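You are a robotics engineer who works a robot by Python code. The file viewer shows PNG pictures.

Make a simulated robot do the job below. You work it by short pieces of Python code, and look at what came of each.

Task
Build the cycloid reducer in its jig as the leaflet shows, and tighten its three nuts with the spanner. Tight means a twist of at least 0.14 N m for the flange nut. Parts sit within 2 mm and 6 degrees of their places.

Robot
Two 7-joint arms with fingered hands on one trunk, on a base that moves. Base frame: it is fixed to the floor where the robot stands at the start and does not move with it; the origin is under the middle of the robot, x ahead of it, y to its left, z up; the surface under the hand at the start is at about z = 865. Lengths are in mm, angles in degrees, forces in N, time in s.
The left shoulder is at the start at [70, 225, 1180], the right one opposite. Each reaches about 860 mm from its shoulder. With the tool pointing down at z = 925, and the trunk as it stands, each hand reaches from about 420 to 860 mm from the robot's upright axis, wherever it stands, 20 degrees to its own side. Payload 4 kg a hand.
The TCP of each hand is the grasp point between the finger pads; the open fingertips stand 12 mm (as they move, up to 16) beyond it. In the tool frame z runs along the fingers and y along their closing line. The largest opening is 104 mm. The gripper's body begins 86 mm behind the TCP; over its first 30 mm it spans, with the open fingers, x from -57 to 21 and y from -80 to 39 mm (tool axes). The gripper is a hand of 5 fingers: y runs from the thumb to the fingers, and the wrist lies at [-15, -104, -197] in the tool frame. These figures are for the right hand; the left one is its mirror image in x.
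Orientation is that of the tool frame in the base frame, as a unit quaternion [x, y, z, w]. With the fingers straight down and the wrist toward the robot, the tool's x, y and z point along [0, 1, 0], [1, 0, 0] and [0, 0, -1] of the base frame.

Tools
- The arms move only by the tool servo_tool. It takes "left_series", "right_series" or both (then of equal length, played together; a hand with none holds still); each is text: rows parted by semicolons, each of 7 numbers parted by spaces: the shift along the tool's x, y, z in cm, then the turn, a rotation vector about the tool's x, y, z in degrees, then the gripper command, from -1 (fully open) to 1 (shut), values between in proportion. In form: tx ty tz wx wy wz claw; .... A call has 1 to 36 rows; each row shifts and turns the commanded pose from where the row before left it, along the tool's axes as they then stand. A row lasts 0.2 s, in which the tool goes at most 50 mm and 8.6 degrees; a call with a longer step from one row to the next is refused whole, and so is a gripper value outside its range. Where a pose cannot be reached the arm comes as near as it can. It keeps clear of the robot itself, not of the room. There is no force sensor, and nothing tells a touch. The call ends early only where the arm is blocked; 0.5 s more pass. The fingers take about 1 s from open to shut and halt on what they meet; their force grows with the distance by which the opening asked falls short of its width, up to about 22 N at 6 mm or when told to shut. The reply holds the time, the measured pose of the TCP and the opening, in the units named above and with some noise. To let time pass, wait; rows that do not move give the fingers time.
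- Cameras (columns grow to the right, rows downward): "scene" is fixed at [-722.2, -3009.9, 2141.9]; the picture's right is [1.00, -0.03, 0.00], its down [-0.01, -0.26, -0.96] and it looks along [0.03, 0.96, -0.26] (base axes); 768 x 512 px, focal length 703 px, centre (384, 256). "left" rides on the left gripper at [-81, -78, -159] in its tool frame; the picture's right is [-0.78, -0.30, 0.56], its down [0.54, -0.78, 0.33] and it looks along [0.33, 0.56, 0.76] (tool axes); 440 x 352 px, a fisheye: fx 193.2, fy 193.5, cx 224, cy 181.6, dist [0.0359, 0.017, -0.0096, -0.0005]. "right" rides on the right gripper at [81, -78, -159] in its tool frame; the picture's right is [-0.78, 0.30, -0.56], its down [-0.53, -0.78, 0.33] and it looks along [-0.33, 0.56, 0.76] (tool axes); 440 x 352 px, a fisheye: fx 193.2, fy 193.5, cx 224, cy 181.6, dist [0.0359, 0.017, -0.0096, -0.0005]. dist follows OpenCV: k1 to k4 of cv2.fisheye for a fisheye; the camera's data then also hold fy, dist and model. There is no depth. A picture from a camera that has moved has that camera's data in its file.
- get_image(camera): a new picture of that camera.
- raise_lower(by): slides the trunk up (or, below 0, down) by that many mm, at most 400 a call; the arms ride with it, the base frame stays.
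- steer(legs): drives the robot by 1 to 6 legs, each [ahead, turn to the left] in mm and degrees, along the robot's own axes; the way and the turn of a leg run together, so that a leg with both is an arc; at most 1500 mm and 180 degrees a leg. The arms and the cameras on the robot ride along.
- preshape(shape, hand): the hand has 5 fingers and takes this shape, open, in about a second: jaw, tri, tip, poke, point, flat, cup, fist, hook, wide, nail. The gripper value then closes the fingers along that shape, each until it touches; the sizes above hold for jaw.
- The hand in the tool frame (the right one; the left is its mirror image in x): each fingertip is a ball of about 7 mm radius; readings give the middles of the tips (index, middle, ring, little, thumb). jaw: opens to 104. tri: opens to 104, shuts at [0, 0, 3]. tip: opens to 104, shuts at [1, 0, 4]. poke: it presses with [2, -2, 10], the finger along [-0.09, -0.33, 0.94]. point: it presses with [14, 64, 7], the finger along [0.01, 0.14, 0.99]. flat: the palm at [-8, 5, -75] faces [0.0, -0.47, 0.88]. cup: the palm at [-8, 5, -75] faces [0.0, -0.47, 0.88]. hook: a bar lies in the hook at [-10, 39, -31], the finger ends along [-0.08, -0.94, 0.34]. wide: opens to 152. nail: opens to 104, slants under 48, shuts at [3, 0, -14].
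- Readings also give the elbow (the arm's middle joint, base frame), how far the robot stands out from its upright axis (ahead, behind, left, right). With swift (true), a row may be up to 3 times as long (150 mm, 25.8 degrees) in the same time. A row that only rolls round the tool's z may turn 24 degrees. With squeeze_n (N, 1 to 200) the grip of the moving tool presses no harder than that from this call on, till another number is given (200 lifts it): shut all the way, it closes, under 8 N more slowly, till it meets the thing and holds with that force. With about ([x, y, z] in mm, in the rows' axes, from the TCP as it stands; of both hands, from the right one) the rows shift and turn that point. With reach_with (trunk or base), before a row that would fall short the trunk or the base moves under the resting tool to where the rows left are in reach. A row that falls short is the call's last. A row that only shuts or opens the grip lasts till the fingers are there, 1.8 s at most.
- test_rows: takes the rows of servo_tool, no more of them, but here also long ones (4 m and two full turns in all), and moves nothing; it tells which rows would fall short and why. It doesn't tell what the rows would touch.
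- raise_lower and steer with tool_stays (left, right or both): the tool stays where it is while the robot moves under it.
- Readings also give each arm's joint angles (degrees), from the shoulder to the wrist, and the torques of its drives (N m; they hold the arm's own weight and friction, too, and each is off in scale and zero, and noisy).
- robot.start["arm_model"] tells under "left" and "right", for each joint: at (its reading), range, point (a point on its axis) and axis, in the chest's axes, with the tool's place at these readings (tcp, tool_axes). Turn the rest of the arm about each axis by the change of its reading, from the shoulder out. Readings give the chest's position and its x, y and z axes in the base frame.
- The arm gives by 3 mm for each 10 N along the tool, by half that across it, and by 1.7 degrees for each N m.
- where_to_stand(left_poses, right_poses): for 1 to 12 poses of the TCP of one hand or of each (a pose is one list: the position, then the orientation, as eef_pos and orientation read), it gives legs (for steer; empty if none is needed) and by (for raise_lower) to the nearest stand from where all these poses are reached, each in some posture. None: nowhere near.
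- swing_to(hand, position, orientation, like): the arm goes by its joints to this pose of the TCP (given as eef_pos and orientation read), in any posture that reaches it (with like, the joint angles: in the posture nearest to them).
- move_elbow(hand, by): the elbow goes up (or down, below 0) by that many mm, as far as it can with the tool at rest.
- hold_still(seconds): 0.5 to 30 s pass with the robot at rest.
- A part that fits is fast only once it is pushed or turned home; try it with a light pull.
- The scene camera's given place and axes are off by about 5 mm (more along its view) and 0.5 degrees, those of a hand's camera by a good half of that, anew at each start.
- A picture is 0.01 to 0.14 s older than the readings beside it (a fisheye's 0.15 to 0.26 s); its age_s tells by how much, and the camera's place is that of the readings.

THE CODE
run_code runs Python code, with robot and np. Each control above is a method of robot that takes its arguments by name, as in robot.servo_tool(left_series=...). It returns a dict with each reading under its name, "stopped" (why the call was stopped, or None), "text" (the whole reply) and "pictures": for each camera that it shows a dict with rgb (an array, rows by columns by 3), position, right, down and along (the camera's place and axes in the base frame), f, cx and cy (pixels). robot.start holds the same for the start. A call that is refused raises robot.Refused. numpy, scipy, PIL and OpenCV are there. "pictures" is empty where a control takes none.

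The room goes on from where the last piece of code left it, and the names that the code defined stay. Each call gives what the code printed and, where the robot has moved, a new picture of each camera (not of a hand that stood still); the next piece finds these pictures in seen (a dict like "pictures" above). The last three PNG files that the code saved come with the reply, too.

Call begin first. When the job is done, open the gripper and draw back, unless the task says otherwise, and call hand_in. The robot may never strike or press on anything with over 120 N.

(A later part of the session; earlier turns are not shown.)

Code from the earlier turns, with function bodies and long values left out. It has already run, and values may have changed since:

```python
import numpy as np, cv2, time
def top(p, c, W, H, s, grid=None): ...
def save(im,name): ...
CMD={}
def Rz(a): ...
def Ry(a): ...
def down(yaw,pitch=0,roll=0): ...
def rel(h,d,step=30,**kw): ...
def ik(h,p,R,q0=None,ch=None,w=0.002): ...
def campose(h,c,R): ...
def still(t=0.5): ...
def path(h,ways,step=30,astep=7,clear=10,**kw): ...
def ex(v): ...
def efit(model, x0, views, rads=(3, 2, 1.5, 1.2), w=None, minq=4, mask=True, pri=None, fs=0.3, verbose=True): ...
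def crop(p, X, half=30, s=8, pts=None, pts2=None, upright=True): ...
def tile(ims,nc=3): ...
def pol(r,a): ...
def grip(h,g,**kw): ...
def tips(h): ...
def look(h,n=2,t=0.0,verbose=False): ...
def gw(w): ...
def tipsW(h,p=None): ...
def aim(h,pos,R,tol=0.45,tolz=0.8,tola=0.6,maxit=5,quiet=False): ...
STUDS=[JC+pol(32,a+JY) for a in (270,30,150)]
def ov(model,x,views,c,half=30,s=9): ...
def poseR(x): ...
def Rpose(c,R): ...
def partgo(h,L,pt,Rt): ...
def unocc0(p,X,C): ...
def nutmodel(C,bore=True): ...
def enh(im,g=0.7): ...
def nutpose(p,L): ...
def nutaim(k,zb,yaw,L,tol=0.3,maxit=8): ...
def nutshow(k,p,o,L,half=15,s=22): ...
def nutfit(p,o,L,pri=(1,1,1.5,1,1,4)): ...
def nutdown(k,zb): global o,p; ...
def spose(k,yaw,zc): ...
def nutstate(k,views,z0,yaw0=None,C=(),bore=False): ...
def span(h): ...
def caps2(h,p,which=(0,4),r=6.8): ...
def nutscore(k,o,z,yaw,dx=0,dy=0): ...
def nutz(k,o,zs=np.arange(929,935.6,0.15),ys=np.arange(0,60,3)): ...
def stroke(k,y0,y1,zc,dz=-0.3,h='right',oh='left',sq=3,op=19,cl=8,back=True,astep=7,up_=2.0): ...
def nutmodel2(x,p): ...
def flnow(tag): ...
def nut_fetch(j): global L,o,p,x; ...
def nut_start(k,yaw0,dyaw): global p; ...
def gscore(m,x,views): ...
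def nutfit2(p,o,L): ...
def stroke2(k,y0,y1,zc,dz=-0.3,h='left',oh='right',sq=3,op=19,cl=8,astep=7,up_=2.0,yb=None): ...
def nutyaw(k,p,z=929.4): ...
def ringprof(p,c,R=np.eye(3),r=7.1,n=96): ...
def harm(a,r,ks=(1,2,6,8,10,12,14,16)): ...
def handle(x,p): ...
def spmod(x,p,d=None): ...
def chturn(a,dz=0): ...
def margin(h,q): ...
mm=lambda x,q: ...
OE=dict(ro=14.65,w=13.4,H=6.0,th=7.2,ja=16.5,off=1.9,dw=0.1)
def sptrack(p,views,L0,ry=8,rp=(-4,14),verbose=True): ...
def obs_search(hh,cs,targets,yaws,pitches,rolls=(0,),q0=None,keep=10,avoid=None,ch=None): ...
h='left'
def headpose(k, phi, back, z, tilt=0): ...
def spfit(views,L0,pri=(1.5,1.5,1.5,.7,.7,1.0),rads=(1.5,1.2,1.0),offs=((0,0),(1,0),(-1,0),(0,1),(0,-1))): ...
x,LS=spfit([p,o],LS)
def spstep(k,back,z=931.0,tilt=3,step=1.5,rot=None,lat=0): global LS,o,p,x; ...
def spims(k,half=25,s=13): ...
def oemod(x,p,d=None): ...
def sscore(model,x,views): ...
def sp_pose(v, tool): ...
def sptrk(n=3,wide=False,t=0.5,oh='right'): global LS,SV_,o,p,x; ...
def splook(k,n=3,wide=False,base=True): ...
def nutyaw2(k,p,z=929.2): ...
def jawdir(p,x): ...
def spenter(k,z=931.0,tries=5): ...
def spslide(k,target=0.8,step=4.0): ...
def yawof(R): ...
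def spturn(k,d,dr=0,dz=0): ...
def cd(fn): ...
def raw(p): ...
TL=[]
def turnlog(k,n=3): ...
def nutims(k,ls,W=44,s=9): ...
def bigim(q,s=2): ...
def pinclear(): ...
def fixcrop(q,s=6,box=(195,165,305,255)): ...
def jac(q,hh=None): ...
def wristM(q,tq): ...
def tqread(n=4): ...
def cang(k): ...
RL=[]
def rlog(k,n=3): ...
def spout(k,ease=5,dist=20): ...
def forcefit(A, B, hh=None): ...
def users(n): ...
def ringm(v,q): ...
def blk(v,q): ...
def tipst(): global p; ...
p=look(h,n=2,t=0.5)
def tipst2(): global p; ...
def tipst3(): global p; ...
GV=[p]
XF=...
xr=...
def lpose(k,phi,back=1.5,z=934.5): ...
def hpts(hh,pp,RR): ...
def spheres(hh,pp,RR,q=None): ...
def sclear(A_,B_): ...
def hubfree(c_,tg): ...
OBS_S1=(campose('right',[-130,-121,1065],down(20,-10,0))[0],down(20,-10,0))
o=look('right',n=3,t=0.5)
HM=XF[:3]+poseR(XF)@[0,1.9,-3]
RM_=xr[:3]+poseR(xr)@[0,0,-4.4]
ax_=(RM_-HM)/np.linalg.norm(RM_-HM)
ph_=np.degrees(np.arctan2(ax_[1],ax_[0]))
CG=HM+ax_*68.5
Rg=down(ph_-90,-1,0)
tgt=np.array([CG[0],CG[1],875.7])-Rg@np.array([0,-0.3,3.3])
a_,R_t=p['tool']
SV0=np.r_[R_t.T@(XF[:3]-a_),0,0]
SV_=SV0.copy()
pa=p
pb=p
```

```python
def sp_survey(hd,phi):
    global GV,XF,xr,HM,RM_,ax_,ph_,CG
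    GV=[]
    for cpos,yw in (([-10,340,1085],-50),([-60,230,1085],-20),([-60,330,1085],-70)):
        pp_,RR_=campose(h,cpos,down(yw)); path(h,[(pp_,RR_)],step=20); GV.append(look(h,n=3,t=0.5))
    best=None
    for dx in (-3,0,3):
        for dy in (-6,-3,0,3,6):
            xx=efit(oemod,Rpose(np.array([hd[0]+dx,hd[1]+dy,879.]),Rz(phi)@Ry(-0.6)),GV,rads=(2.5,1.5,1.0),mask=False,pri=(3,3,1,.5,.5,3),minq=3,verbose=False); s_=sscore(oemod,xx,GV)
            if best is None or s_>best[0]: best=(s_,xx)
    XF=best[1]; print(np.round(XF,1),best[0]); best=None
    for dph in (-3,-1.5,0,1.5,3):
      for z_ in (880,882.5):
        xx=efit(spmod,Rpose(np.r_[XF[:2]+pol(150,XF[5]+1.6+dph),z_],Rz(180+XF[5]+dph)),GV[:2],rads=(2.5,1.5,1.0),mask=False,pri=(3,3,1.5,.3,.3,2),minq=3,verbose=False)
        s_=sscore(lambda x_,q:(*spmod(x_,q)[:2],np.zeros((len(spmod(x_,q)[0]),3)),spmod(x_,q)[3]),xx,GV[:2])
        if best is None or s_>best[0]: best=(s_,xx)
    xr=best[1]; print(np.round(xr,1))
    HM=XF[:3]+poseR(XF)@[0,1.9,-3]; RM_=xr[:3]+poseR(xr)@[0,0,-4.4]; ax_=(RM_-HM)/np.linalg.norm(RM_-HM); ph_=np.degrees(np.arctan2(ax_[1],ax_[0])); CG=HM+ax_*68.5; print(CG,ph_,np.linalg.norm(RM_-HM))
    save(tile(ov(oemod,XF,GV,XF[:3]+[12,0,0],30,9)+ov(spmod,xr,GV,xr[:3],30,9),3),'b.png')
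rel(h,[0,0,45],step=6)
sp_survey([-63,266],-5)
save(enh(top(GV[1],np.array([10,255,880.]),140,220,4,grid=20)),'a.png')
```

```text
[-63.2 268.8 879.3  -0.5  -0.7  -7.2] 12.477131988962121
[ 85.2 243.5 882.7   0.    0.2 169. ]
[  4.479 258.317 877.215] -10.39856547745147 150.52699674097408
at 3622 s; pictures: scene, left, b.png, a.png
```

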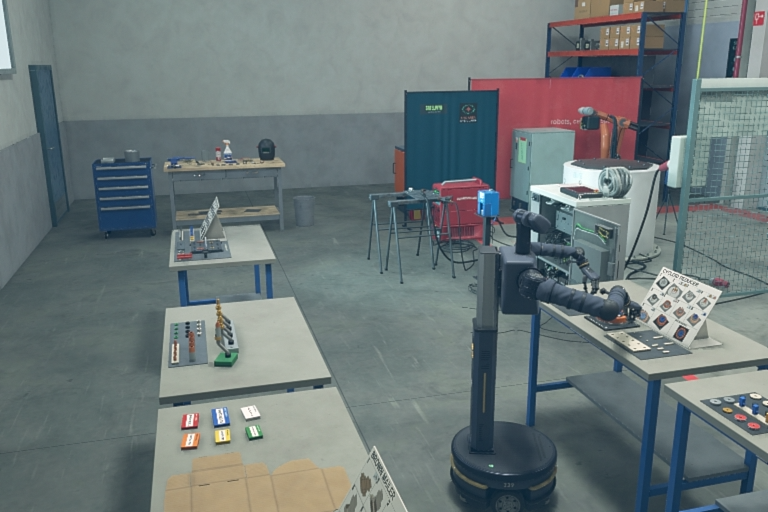

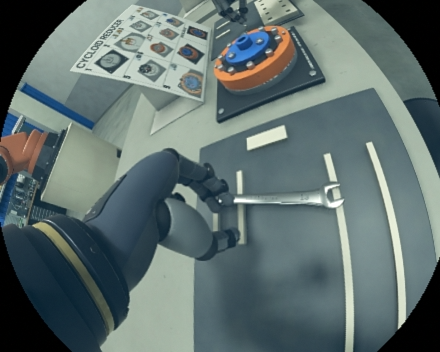

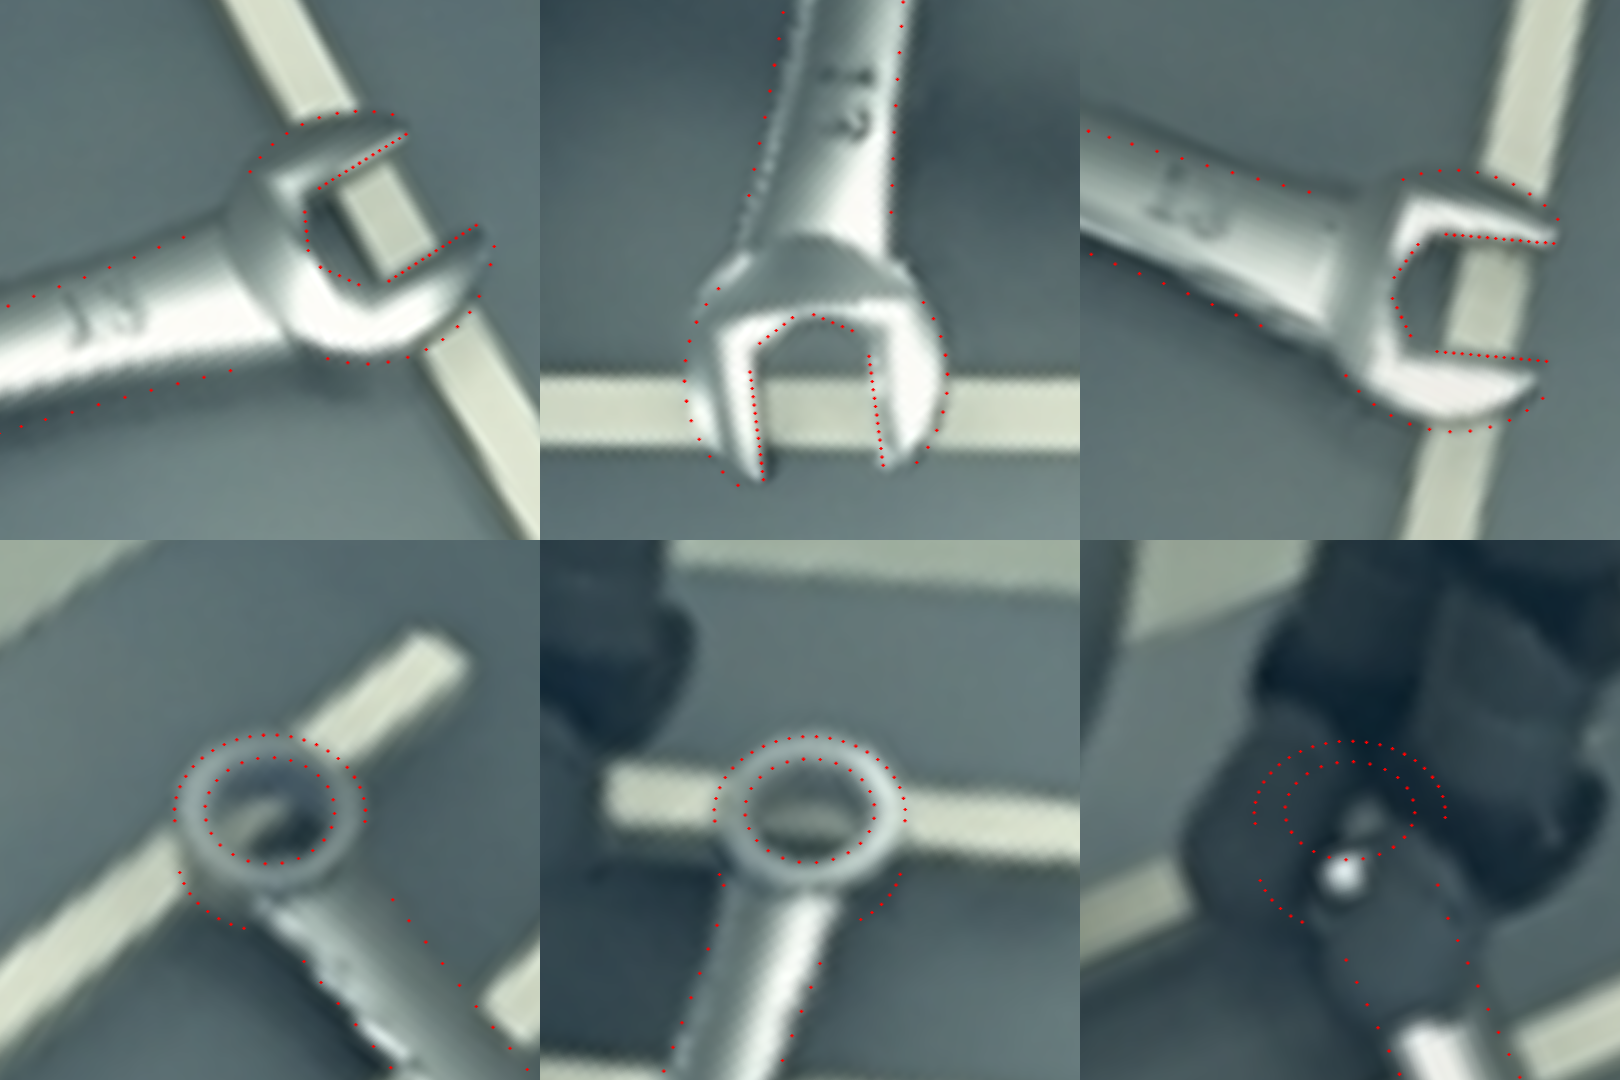

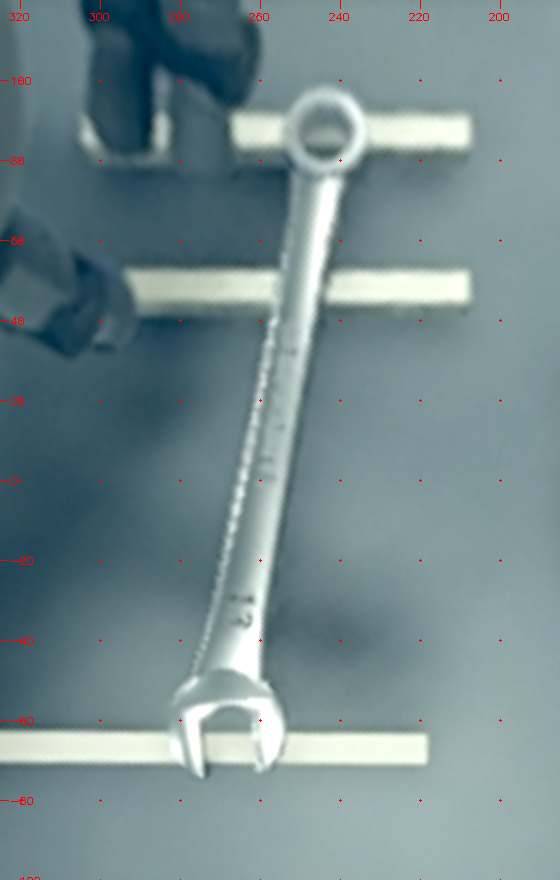

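```python
grip(h,gw(18)); still(); T_=tips(h)[[0,1,4]]; print(T_)
dzt=T_[:2,2].mean()-T_[2,2]; pit=-np.degrees(dzt/33); print(pit)
Rg=down(ph_-90,np.clip(pit,-2.5,0),0); mid=np.array([0,-0.3,(T_[:2,2].mean()+T_[2,2])/2]); tgt=np.array([CG[0],CG[1],877.1])-Rg@mid; print(ik(h,tgt,Rg))
path(h,[(tgt+[0,0,55],Rg),(tgt+[0,0,12],Rg,None,6)],step=20)
aim(h,tgt+[0,0,12],Rg,tol=0.6,tolz=0.8,maxit=5)
rel(h,[0,0,-8],step=2); tipst3()
e_=tgt-p['tool'][0]; rel(h,e_,step=1.5); tipst3()
```

```text
[[ -8.4  16.5   3.9]
 [  8.4  16.    3.7]
 [  0.1 -17.    3.1]]
-1.215365019974473
(array([ 40.9,  73.2, -45.1,  77.8, 116.6, -80.5, -86.8]), 0.0)
aim left 1 [ 0.43  0.13 -0.11] [-0.18 -0.12  0.1 ]
tips [[-6.0, 243.3, 881.6], [10.6, 240.8, 881.8], [8.3, 274.8, 881.6]] lag [ 0.3 -0.1  0.7] tool [[-8.4, 16.5, 3.9], [8.4, 16.0, 3.7], [0.1, -17.0, 3.1]] M [-0.71 -0.02  0.05] tq [12.28, 12.33, 3.89, 1.32]
tips [[-7.6, 243.2, 876.4], [9.0, 240.7, 876.6], [6.8, 274.7, 876.4]] lag [-0.5 -0.1  0. ] tool [[-8.4, 16.5, 3.9], [8.4, 16.0, 3.7], [0.1, -17.0, 3.1]] M [-0.66 -0.01  0.08] tq [11.73, 12.72, 4.24, 1.37]
at 3631 s; pictures: scene, left
```

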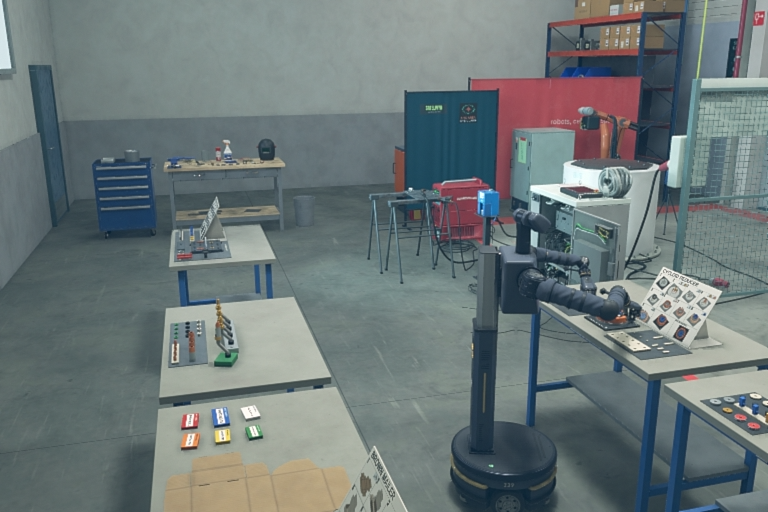

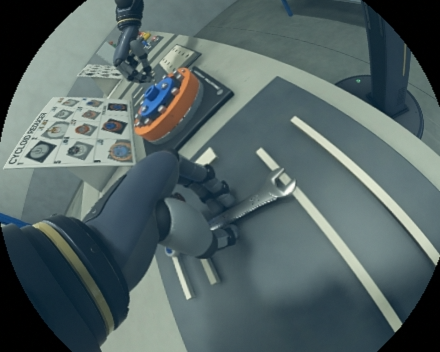

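```python
grip(h,1,squeeze_n=6); tipst3(); print(span(h)); pa=p
assert span(h)>23
a_,R_t=p['tool']; print('GP now',np.round(R_t.T@(CG-a_),1),'head',np.round(R_t.T@(XF[:3]-a_),1))
GP=np.array([0,-0.5,(R_t.T@(CG-a_))[2]]); SV0=np.r_[R_t.T@(XF[:3]-a_),0,0]; SV_=SV0.copy()
CMD[h]=p['tool']; rel(h,[0,0,14],step=2); tipst3(); print(span(h))
print(sptrk(3,False,0,None),np.round(SV_,1),np.round(x,1))
save(tile([fixcrop(pa),fixcrop(p)]+ov(oemod,x,[p],x[:3],30,9),3),'a.png')
```

```text
tips [[-7.6, 247.2, 875.7], [10.5, 244.8, 876.3], [6.0, 269.7, 876.5]] lag [-0.4 -0.  -0. ] tool [[-9.1, 12.7, 4.4], [9.1, 11.8, 3.8], [0.2, -11.9, 3.0]] M [-0.71 -0.01  0.04] tq [11.92, 12.79, 3.93, 1.51]
24.6
GP now [ 0.8 -0.4  2.6] head [-67.7   1.4   0.4]
tips [[-7.2, 248.0, 891.0], [10.9, 245.7, 891.6], [6.4, 270.6, 891.8]] lag [0.4 0.9 1.3] tool [[-9.1, 12.7, 4.4], [9.1, 11.8, 3.8], [0.2, -11.9, 3.0]] M [-0.75  0.    0.09] tq [11.95, 12.01, 3.77, 1.42]
24.6
4.647585001213728 [-67.2   4.4   2.8  -0.2  -0.4] [-62.9 266.7 892.2  -0.5  -2.7  -8.2]
at 3635 s; pictures: scene, left, a.png
```

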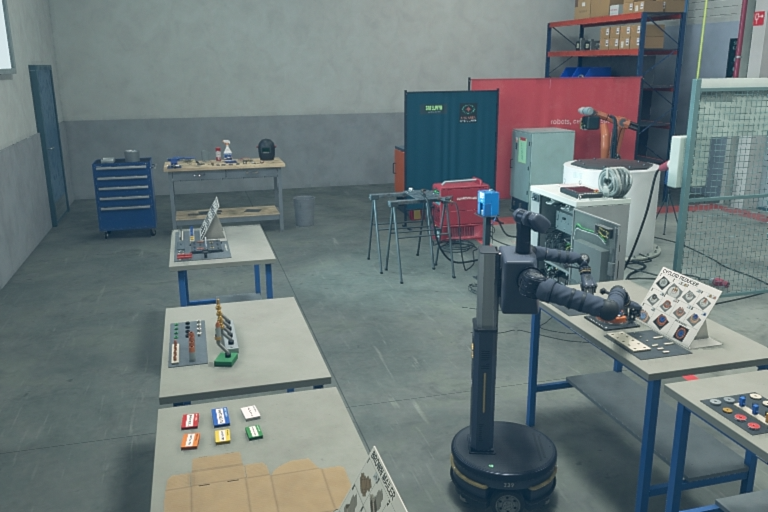

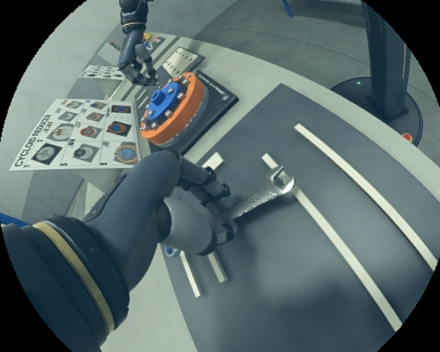

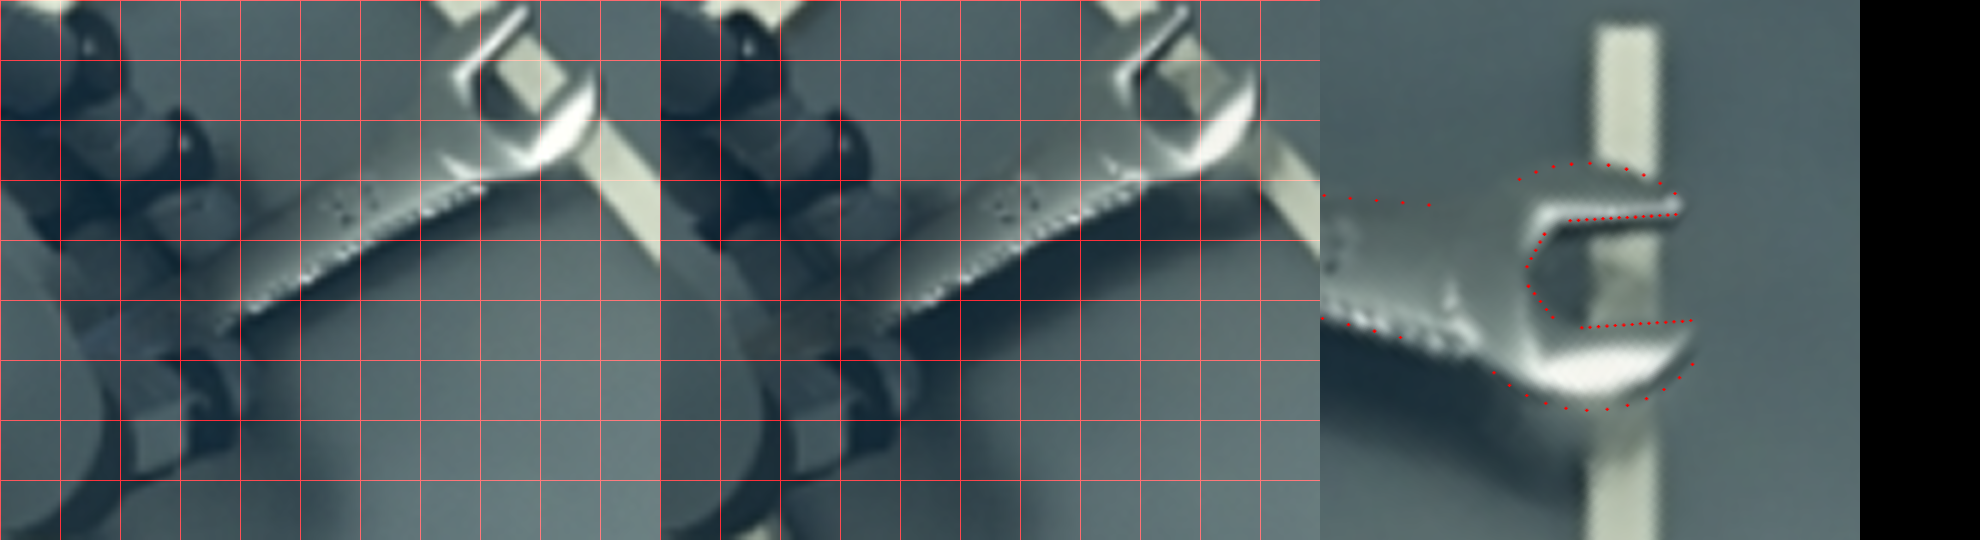

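```python
SV_=np.array([-67.5,2.8,1.6,0,0.]); a_,R_t=p['tool']; x=sp_pose(SV_,p['tool']); LS=(SV_[:3],R_t.T@poseR(x))
PHI=116.0
pt,Rt=headpose(1,PHI,22,950,2); pp_,RR_=partgo(h,LS,pt,Rt); print(pp_,np.round(RR_,3),yawof(RR_))
c,Rc=CMD[h]; y0=yawof(Rc)
ways=[([c[0],c[1],975],None,None,8)]
for f_ in (0.25,0.5,0.75): ways.append((np.r_[c[:2]*(1-f_)+pp_[:2]*f_,975],Rz((yawof(RR_)-y0)*f_)@Rc,None,12))
ways+=[(np.r_[pp_[:2],975],RR_,None,12),(pp_,RR_,None,5)]
path(h,ways,astep=4)
print(span(h)); b,l=splook(1,wide=True); print('nut',nutyaw2(1,p))
save(tile(spims(1),2),'a.png')
```

```text
[-21.645  84.636 951.98 ] [[-0.42   0.907  0.019]
 [ 0.908  0.42   0.016]
 [ 0.007  0.024 -1.   ]] 24.830299765004604
24.9
back 21.7 lat -0.29 z 950.9 tilt [1.5 0.3] phi 115.3 v [-67.6   3.    0.7  -0.4  -1.1] s 10.6 span 24.9
nut (9.2, 2.1)
at 3646 s; pictures: scene, left, a.png
```

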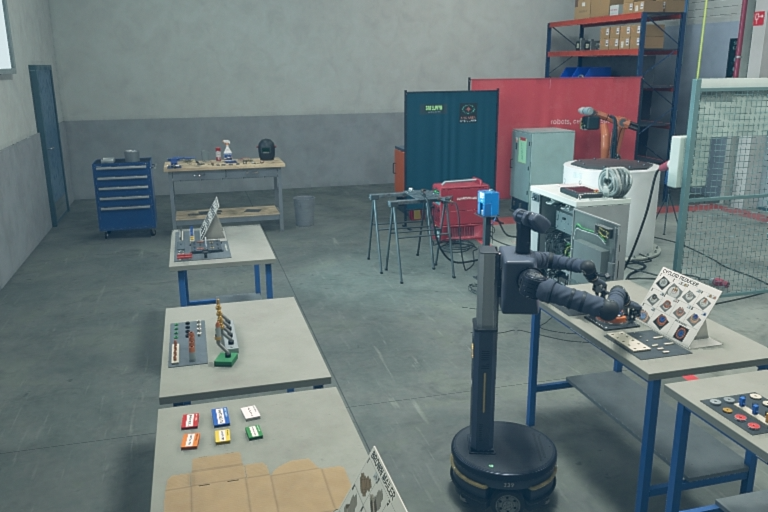

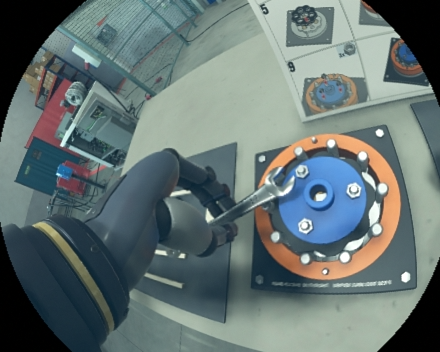

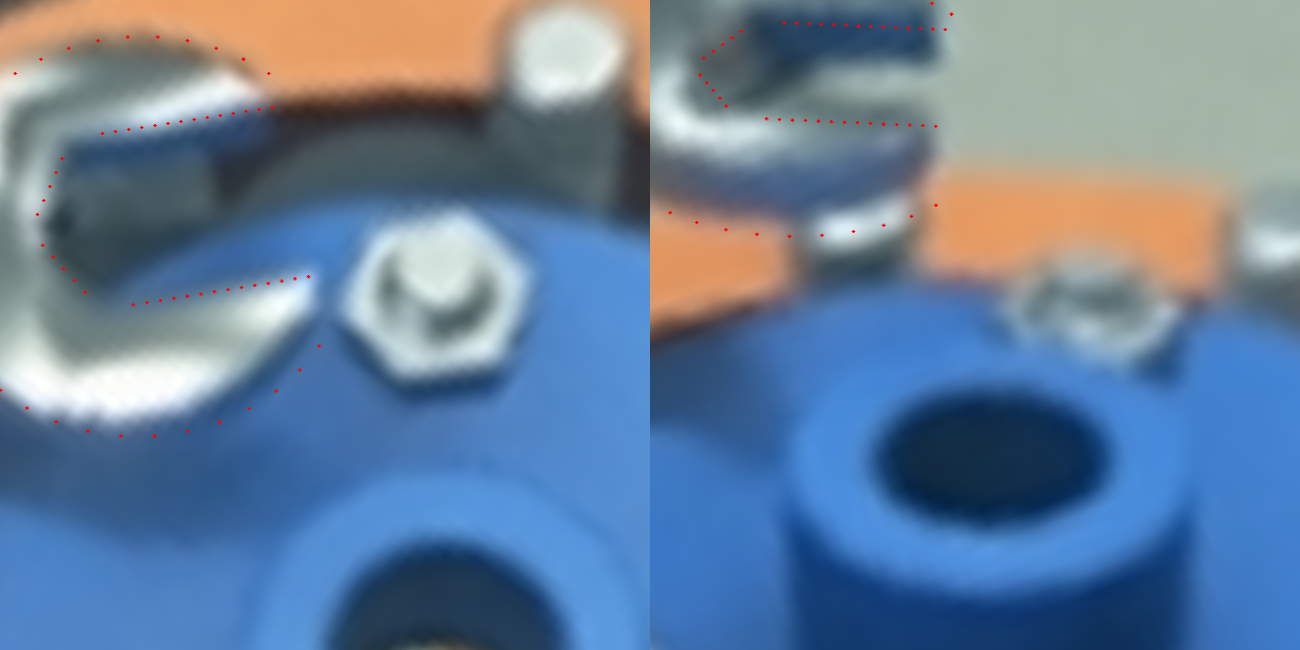

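```python
PHI=115.0
spstep(1,20,z=938,rot=True,step=3)
spstep(1,19,z=933,step=2)
save(tile(spims(1),2),'b.png')
ok_=spenter(1); print(ok_)
if ok_: print(spslide(1))
print(pinclear(),tips(h)[[0,1,4]].tolist())
save(tile(spims(1),2),'a.png')
```

```text
back 20.1 lat 0.07 z 940.1 tilt [ 0.7 -0.4] phi 114.2 v [-68.    2.4  -0.6  -0.7  -1.1] s 9.0 span 24.9
back 20.0 lat -0.77 z 933.2 tilt [ 0.2 -0.4] phi 114.3 v [-67.7   1.9  -1.1  -0.5  -0.6] s 11.3 span 24.9
back 19.9 lat -0.73 z 933.3 tilt [ 0.1 -0.1] phi 113.9 v [-67.7   2.1  -1.1  -0.1  -1.1] s 11.6 span 24.9
back 16.5 lat -0.66 z 930.3 tilt [ 0.6 -0.4] phi 114.0 v [-67.7   2.1  -0.8  -0.6  -1.1] s 11.1 span 24.9
back 15.2 lat 0.36 z 931.8 tilt [ 0.5 -0.5] phi 113.5 v [-67.8   1.7  -0.9  -0.6  -1.2] s 11.1 span 24.9
back 16.8 lat -0.17 z 931.9 tilt [ 0.4 -0.5] phi 115.3 v [-68.    1.7  -1.1  -0.6  -1.1] s 11.1 span 24.9
back 13.7 lat -0.33 z 929.9 tilt [ 0.7 -0.8] phi 115.2 v [-67.9   1.6  -0.9  -1.   -1.1] s 10.0 span 24.9
back 12.3 lat -0.18 z 929.4 tilt [ 2.2 -1.2] phi 115.3 v [-68.1   1.6   0.6  -2.   -0.9] s 9.8 span 24.9
True
back 12.5 lat -0.09 z 929.3 tilt [ 2.4 -1.5] phi 115.3 v [-67.9   1.5   0.7  -2.4  -0.8] s 9.8 span 24.9
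back 7.5 lat -0.08 z 929.0 tilt [ 2.3 -2. ] phi 115.7 v [-68.1   2.2   0.3  -2.8  -1. ] s 8.2 span 24.9
back 3.0 lat 0.75 z 928.5 tilt [ 3.3 -1.2] phi 116.2 v [-67.8   2.9   1.7  -2.5  -1.1] s 8.0 span 24.8
back 2.2 lat 0.78 z 928.4 tilt [ 4.1 -1.4] phi 116.5 v [-67.2   2.5   2.4  -3.1  -0.4] s 8.0 span 24.8
back 1.4 lat 0.86 z 928.2 tilt [ 4.9 -1.3] phi 116.0 v [-66.7   2.5   3.3  -3.3  -0.9] s 8.1 span 24.8
True
(array([17.1, 29.4, 18.5]), array([929. , 928.8, 929.3])) [[-8.8, 11.8, 3.4], [8.7, 11.7, 3.8], [-0.5, -13.0, 2.7]]
at 3663 s; pictures: scene, left, b.png, a.png
```

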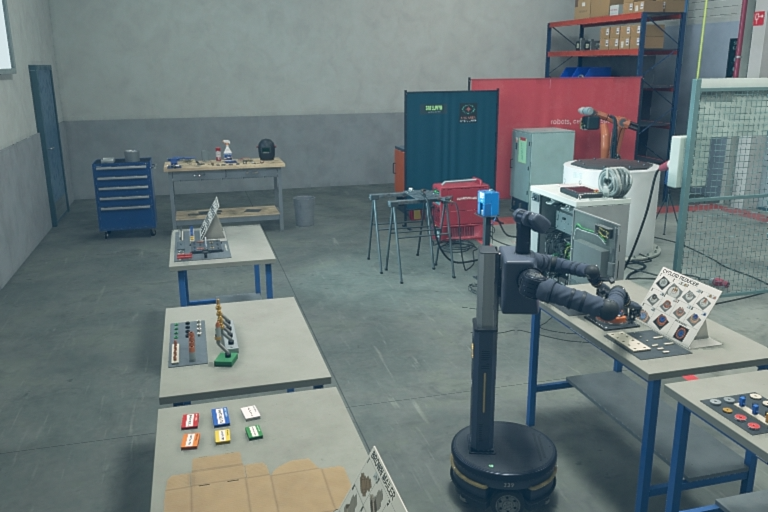

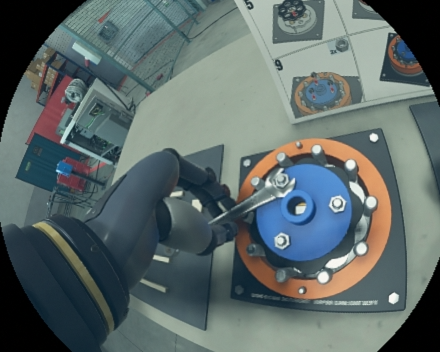

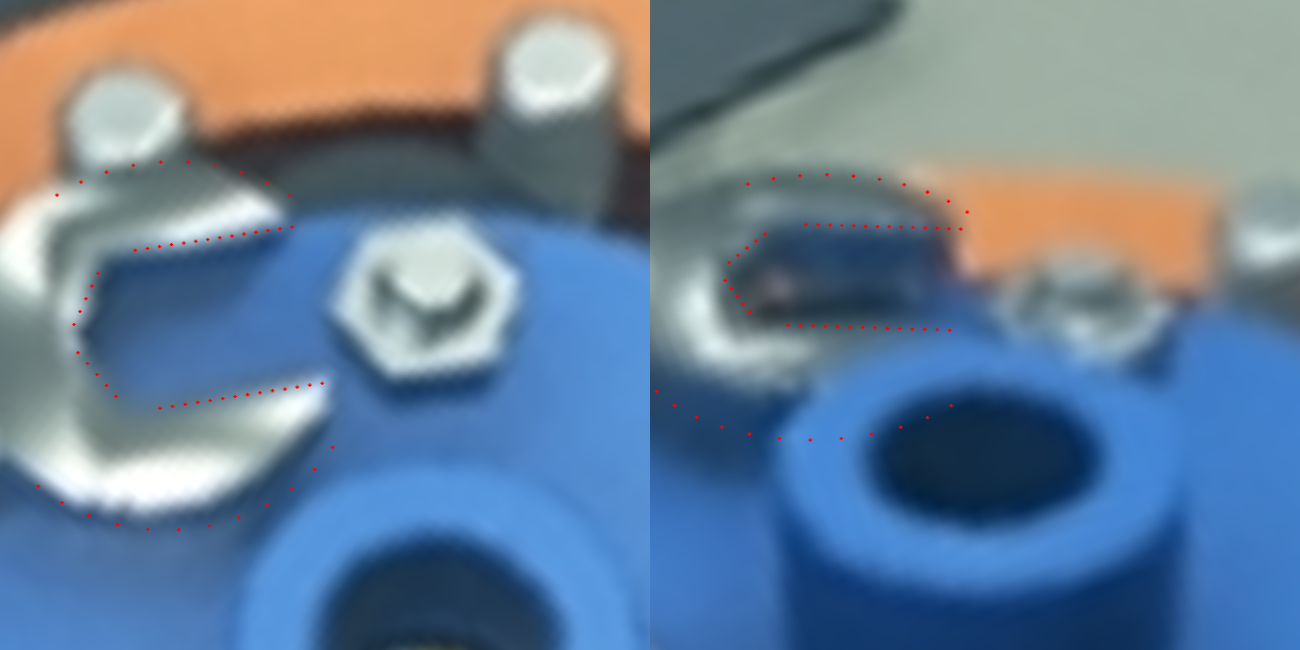

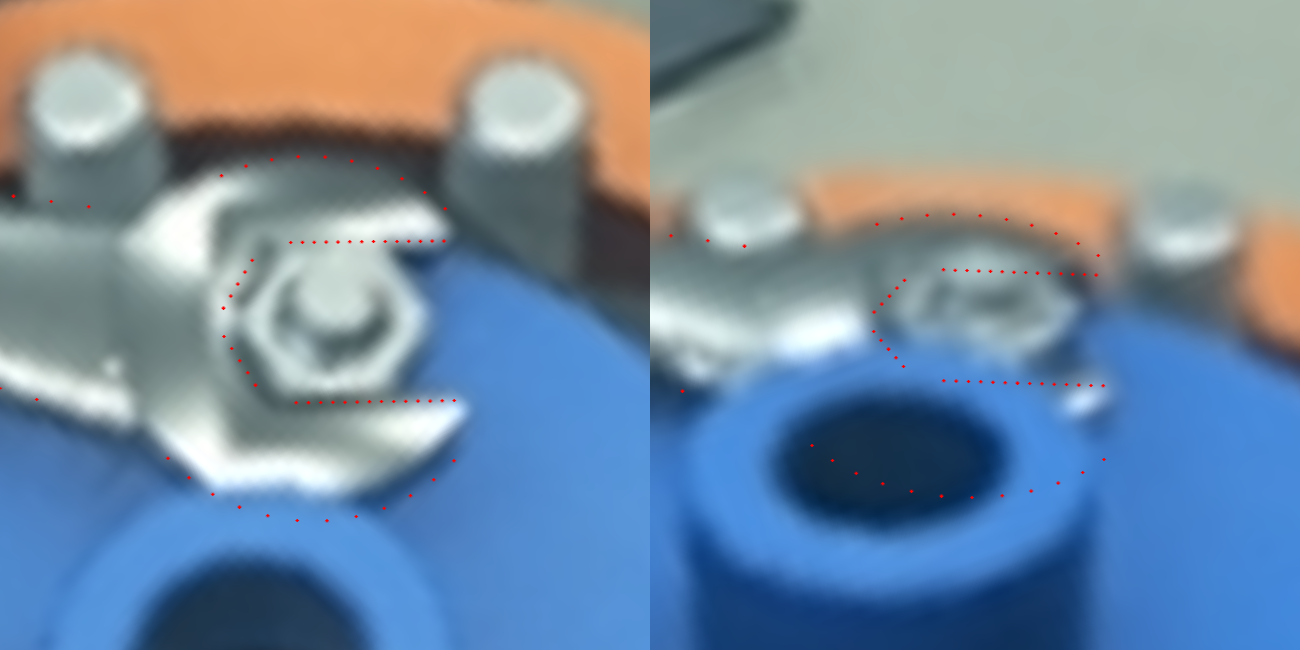

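```python
def stroke3(k,amin,lim=-1.7,st=3,dz=0):
    while cang(k)-st>=amin:
        spturn(k,-st,dz=dz); M_=rlog(k,2); f_=RL[-1][3]
        if min(f_[0,1],f_[1,1])-f_[4,1]<22.5: print('GRASP NARROW'); return False
        if M_[0]<lim: return True
    return False
def tshow(k):
    global SV_
    SV_=np.array([-67.6,2,1.0,-1,-0.5]); turnlog(k); a_,R_t=p['tool']; print('stud in tool',np.round(R_t.T@(np.r_[STUDS[k],929.3]-a_),1),pinclear())
    save(tile(nutims(k,TL[-2:],W=36,s=14)+[fixcrop(L['p']) for L in TL[-2:]],2),'a.png')
N1=len(RL); tshow(1); rlog(1,2)
stroke3(1,88); tshow(1)
```

```text
back -2.3 lat 0.45 z 928.7 tilt [ 3.7 -0.2] phi 116.7 v [-70.3   3.    2.7  -1.8  -0.6] s 7.9 span 24.8
   cmd ang 117.8 act 117.8 | yaw cmd 26.1 act 26.1 | lag -0.05 | phi-ang -1.1 | jaw 12.0 nut (9.5, 2.2) tips y [ 11.8  11.7 -13. ] tq [14.99, 5.03, 3.93, 2.61, -0.6, 0.16, -0.01]
stud in tool [-68.2   2.    2.1] (array([17.2, 29.4, 18.5]), array([929. , 928.8, 929.3]))
ang 117.8 M [-0.56 -0.29  0.17] tq [14.94  4.4   4.02  2.28 -0.6   0.22  0.04] tips y [ 11.8  11.7 -13. ]
ang 114.8 M [-0.62  0.04  0.02] tq [14.84  5.6   3.84  2.11 -0.58 -0.1  -0.04] tips y [ 12.3  11.7 -13. ]
ang 111.8 M [-0.81  0.01  0.  ] tq [14.62  5.88  4.    1.94 -0.78 -0.08 -0.01] tips y [ 12.3  11.7 -13. ]
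ang 108.8 M [-0.72  0.05  0.04] tq [14.59  5.36  3.77  1.96 -0.7  -0.05 -0.06] tips y [ 12.3  11.7 -13. ]
ang 105.8 M [-0.79 -0.31  0.17] tq [14.89  5.59  4.06  2.06 -0.79  0.36  0.06] tips y [ 12.4  11.7 -13. ]
ang 102.8 M [-0.85 -0.23  0.13] tq [14.6   5.63  4.06  1.86 -0.83  0.32  0.03] tips y [ 12.4  11.7 -13. ]
ang 99.8 M [-0.76 -0.21  0.11] tq [14.43  5.76  3.94  2.02 -0.72  0.32  0.04] tips y [ 12.4  11.7 -13. ]
ang 96.8 M [-0.81 -0.41  0.21] tq [14.48  5.78  4.21  2.14 -0.72  0.58  0.08] tips y [ 12.4  11.7 -13. ]
ang 93.8 M [-0.93 -0.64  0.35] tq [14.74  5.46  4.37  2.24 -0.74  0.91  0.1 ] tips y [ 12.4  11.7 -13. ]
ang 90.8 M [-0.93 -0.48  0.29] tq [14.36  5.46  4.3   2.08 -0.73  0.78  0.06] tips y [ 12.4  11.7 -13. ]
back 1.8 lat 0.47 z 929.1 tilt [ 2.2 -1.5] phi 89.2 v [-65.7   1.2   1.4  -1.5   0. ] s 7.9 span 25.4
   cmd ang 90.8 act 90.4 | yaw cmd -0.9 act -0.6 | lag -0.48 | phi-ang -1.6 | jaw 46.6 nut (52.9, 1.9) tips y [ 12.4  11.7 -13. ] tq [14.4, 5.18, 4.3, 1.89, -0.7, 0.85, 0.04]
stud in tool [-67.6   1.2   1.2] (array([27.1, 43.7, 29.4]), array([927.7, 927.8, 926.8]))
at 3682 s; pictures: scene, left, a.png
```

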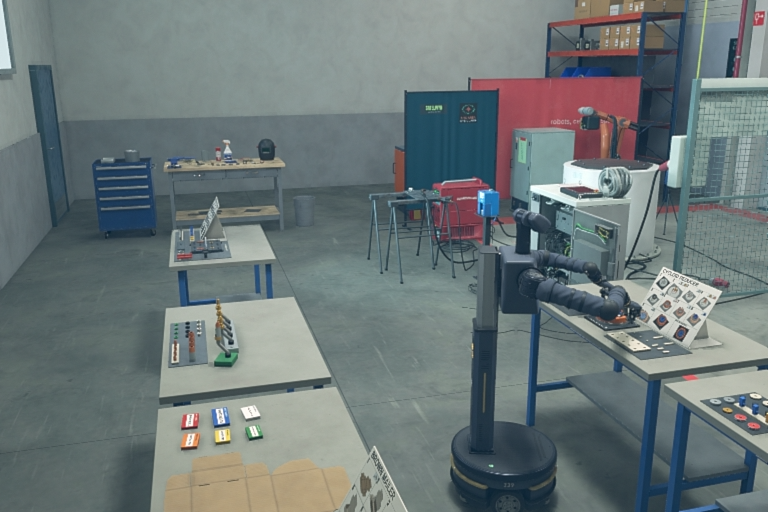

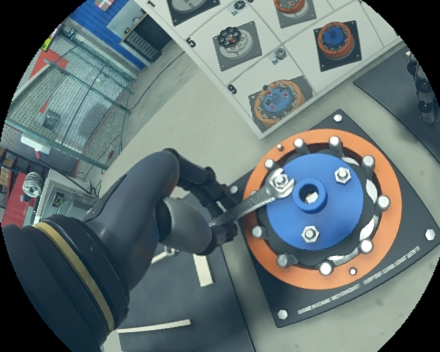

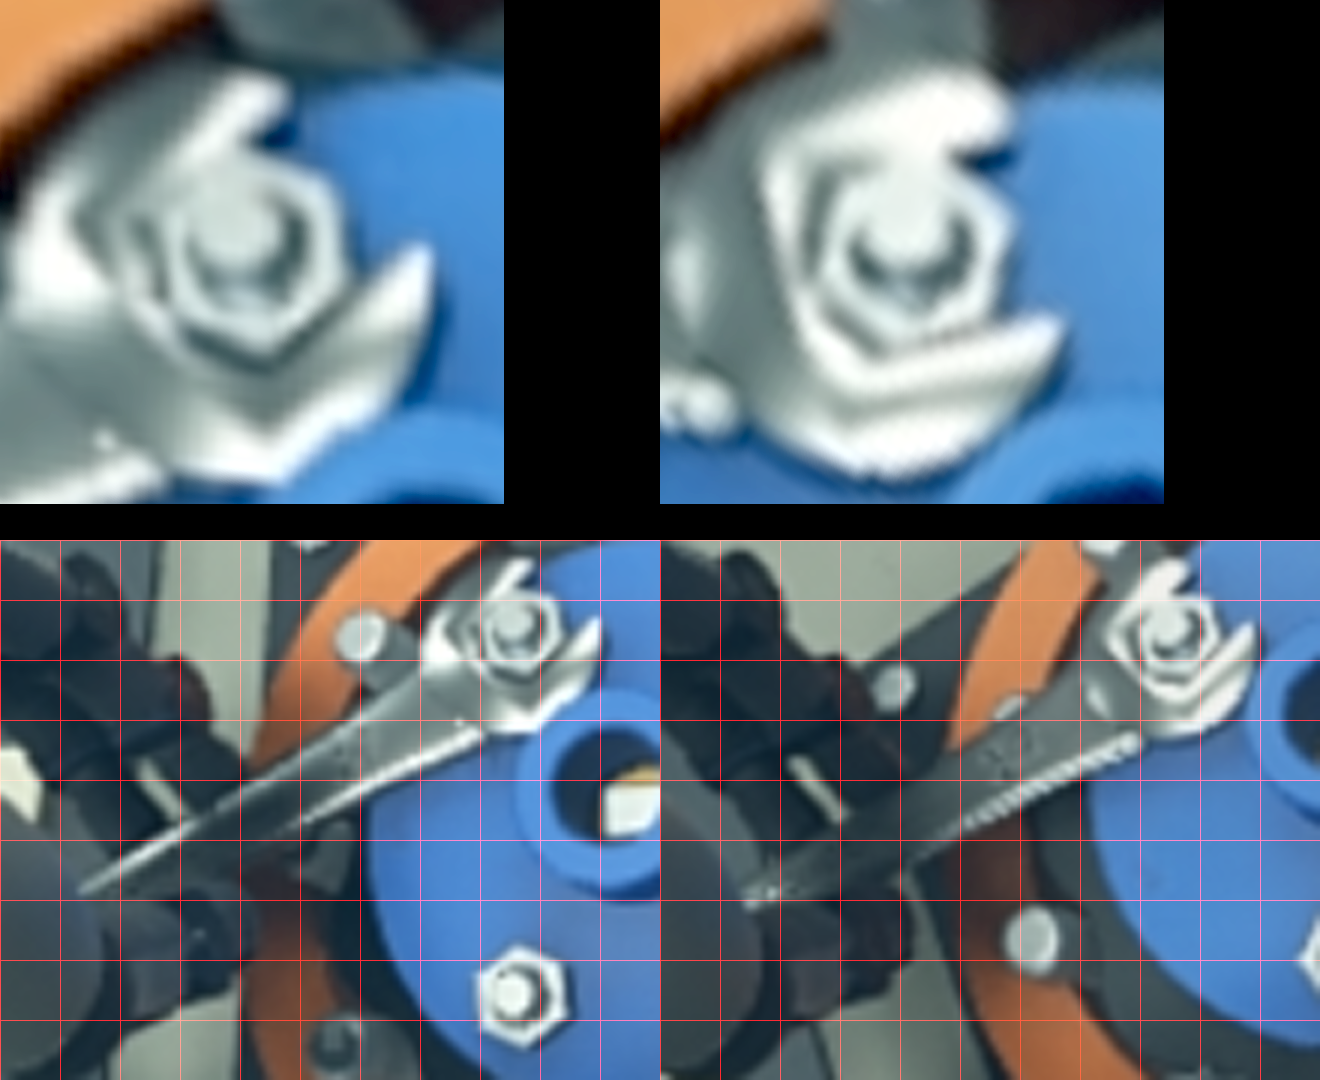

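```python
stroke3(1,50,dz=0.08); tshow(1)
```

```text
ang 87.8 M [-1.02 -0.6   0.35] tq [14.36  5.76  4.55  2.19 -0.72  0.98  0.08] tips y [ 12.4  11.7 -13. ]
ang 84.8 M [-1.02 -0.46  0.26] tq [14.48  5.77  4.41  2.11 -0.71  0.88  0.07] tips y [ 12.4  11.7 -13. ]
ang 81.8 M [-0.92 -0.26  0.18] tq [14.3   6.26  4.41  1.87 -0.66  0.69  0.02] tips y [ 12.4  11.7 -13. ]
ang 78.8 M [-1.15 -0.72  0.43] tq [14.48  5.83  4.75  2.24 -0.53  1.3   0.09] tips y [ 12.4  11.2 -13.2]
ang 75.8 M [-1.26 -0.74  0.41] tq [14.6   5.22  4.62  2.16 -0.5   1.4   0.12] tips y [ 12.4  10.8 -14.4]
ang 72.8 M [-1.14 -0.56  0.31] tq [14.64  5.8   4.45  1.98 -0.44  1.2   0.09] tips y [ 11.2  12.6 -12.9]
ang 69.8 M [-1.31 -0.29  0.19] tq [14.74  6.68  4.97  1.73 -0.66  1.14  0.02] tips y [ 11.2  12.6 -14.4]
ang 66.8 M [-1.32 -0.16  0.12] tq [15.03  6.8   5.03  1.69 -0.68  1.1   0.  ] tips y [ 11.2  10.9 -14.4]
ang 63.8 M [-1.45 -0.45  0.3 ] tq [14.7   5.76  4.85  1.98 -0.43  1.46  0.03] tips y [ 11.2  10.9 -14.4]
ang 60.8 M [-1.49 -0.4   0.22] tq [15.27  5.74  5.07  2.05 -0.38  1.48  0.06] tips y [ 11.2  10.5 -14.4]
ang 57.8 M [-1.62 -0.38  0.24] tq [15.37  5.88  5.05  1.87 -0.34  1.62  0.04] tips y [ 10.1  10.5 -14.4]
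ang 54.8 M [-1.7  -0.39  0.27] tq [15.8   5.62  5.15  1.94 -0.25  1.74  0.02] tips y [ 11.7  11.8 -14.4]
back 2.3 lat -0.11 z 934.8 tilt [-0.6 -0.6] phi 53.2 v [-65.8   0.4  -1.2  -0.8   1. ] s 6.2 span 26.1
   cmd ang 54.8 act 54.1 | yaw cmd -36.9 act -36.8 | lag -0.90 | phi-ang -1.6 | jaw 7.0 nut (14.0, 2.1) tips y [ 11.7  11.8 -14.4] tq [15.31, 5.45, 5.07, 2.07, -0.24, 1.71, 0.03]
stud in tool [-68.    1.    4.2] (array([37.8, 52.6, 38. ]), array([930.1, 931.5, 930.9]))
at 3706 s; pictures: scene, left, a.png
```

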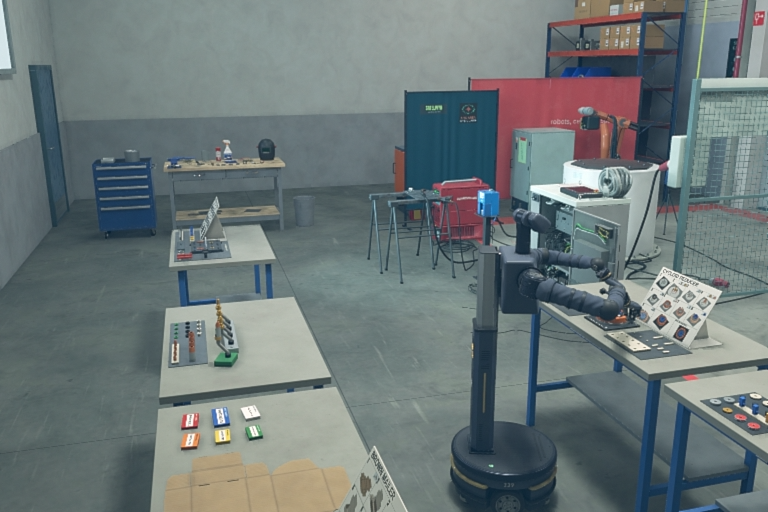

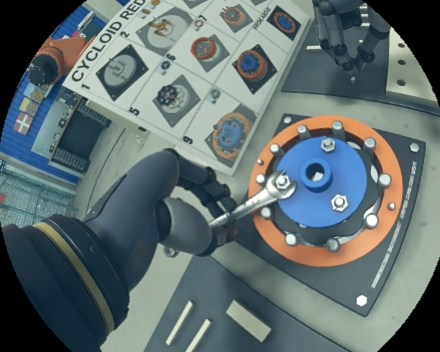

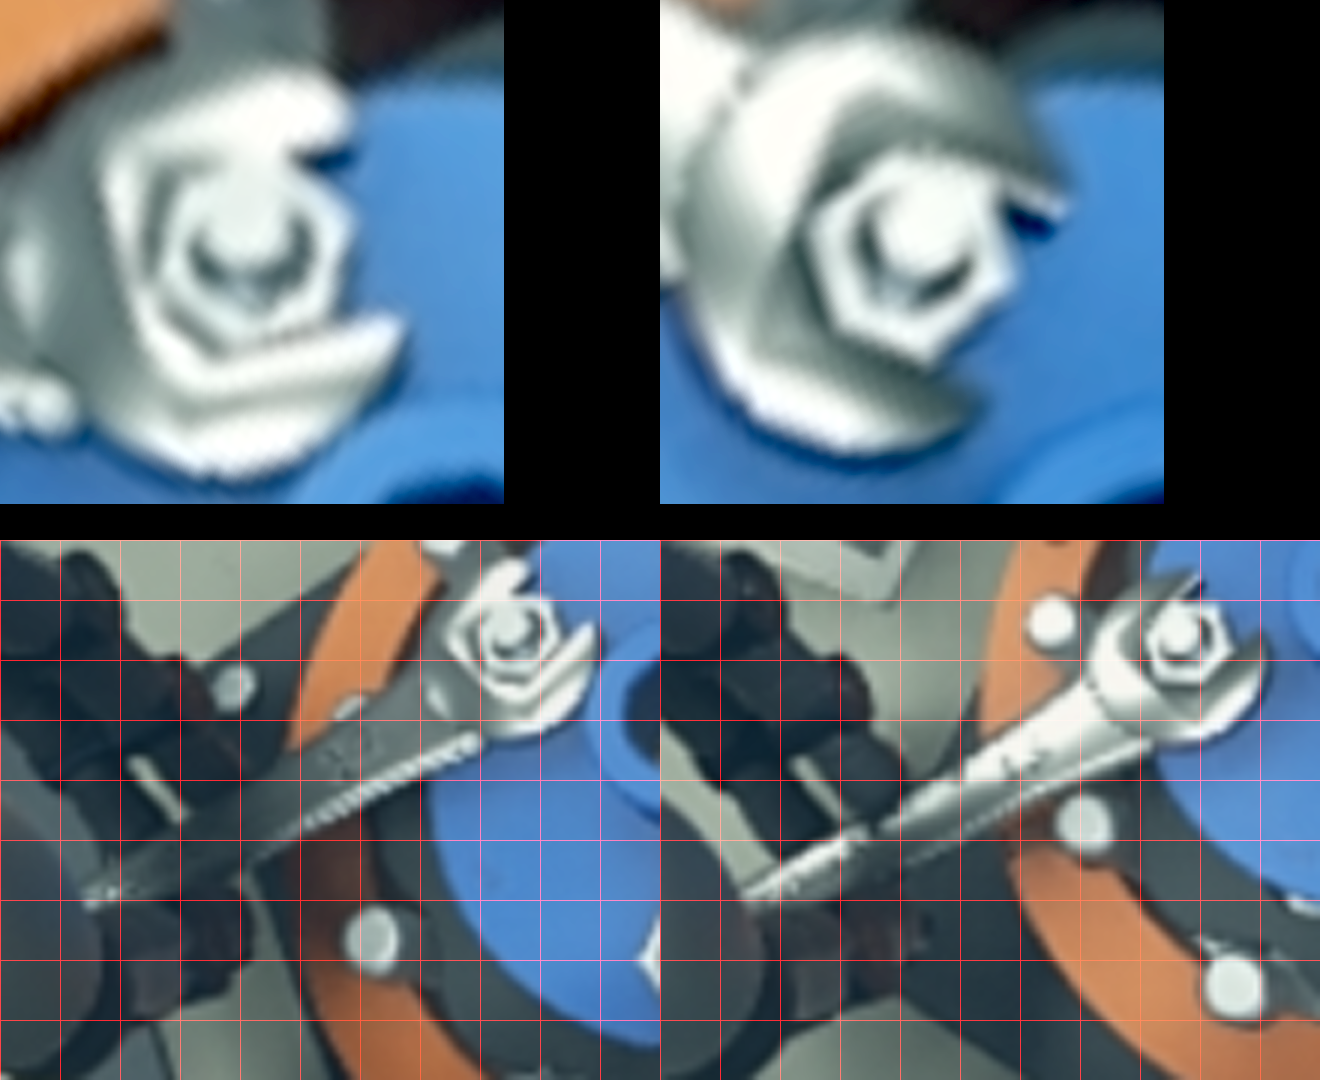

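```python
S1LOAD=RL[-1]
for i in range(3):
    spturn(1,2); rlog(1,1)
jd=cang(1)-1.5+180+OE['ja']
rel(h,[*pol(-19,jd),0.3],step=2.5); print(span(h)); rel(h,[0,0,18],step=4); 
spturn(1,-4); rlog(1,2); forcefit(RL[-1:],[S1LOAD])
SV_=np.array([-67.6,2,1.0,-1,-0.5]); b,l=splook(1,wide=True); print('nut',nutyaw2(1,p),nutyaw2(0,p),nutyaw2(2,p),tips(h)[[0,1,4]].tolist())
save(tile(spims(1,30,10)+[fixcrop(p)],3),'a.png')
```

```text
ang 56.8 M [-1.3  -0.47  0.27] tq [14.8   5.06  4.91  2.03 -0.09  1.4   0.07] tips y [ 11.7  12.7 -13.2]
ang 58.8 M [-1.05 -0.7   0.39] tq [14.55  4.61  4.57  2.95  0.16  1.31  0.11] tips y [ 11.7  12.7 -13.2]
ang 60.8 M [-1.   -0.67  0.38] tq [14.5   4.82  4.41  2.73  0.09  1.26  0.1 ] tips y [ 11.7  12.7 -12. ]
25.1
ang 59.7 M [-0.88 -0.15  0.15] tq [14.43  7.08  4.66  1.62 -0.18  0.89 -0.03] tips y [ 12.8  11.9 -11.9]
dtau [ 1.37 -1.46  0.49  0.32 -0.08  0.85  0.04] J [ 0.249 -0.223  0.211 -0.068 -0.072  0.174  0.012] Fy 3.7, wrist only 4.1 -> twist 0.26 / 0.29
back 20.5 lat 1.51 z 946.7 tilt [ 3.6 -2.5] phi 54.9 v [-65.9   1.5   4.2   0.1  -0.4] s 8.3 span 24.7
nut (11.0, 2.2) (37.6, 2.1) (7.0, 1.8) [[-8.8, 12.8, 4.2], [8.9, 11.9, 3.8], [0.5, -11.9, 2.7]]
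at 3716 s; pictures: scene, left, a.png
```

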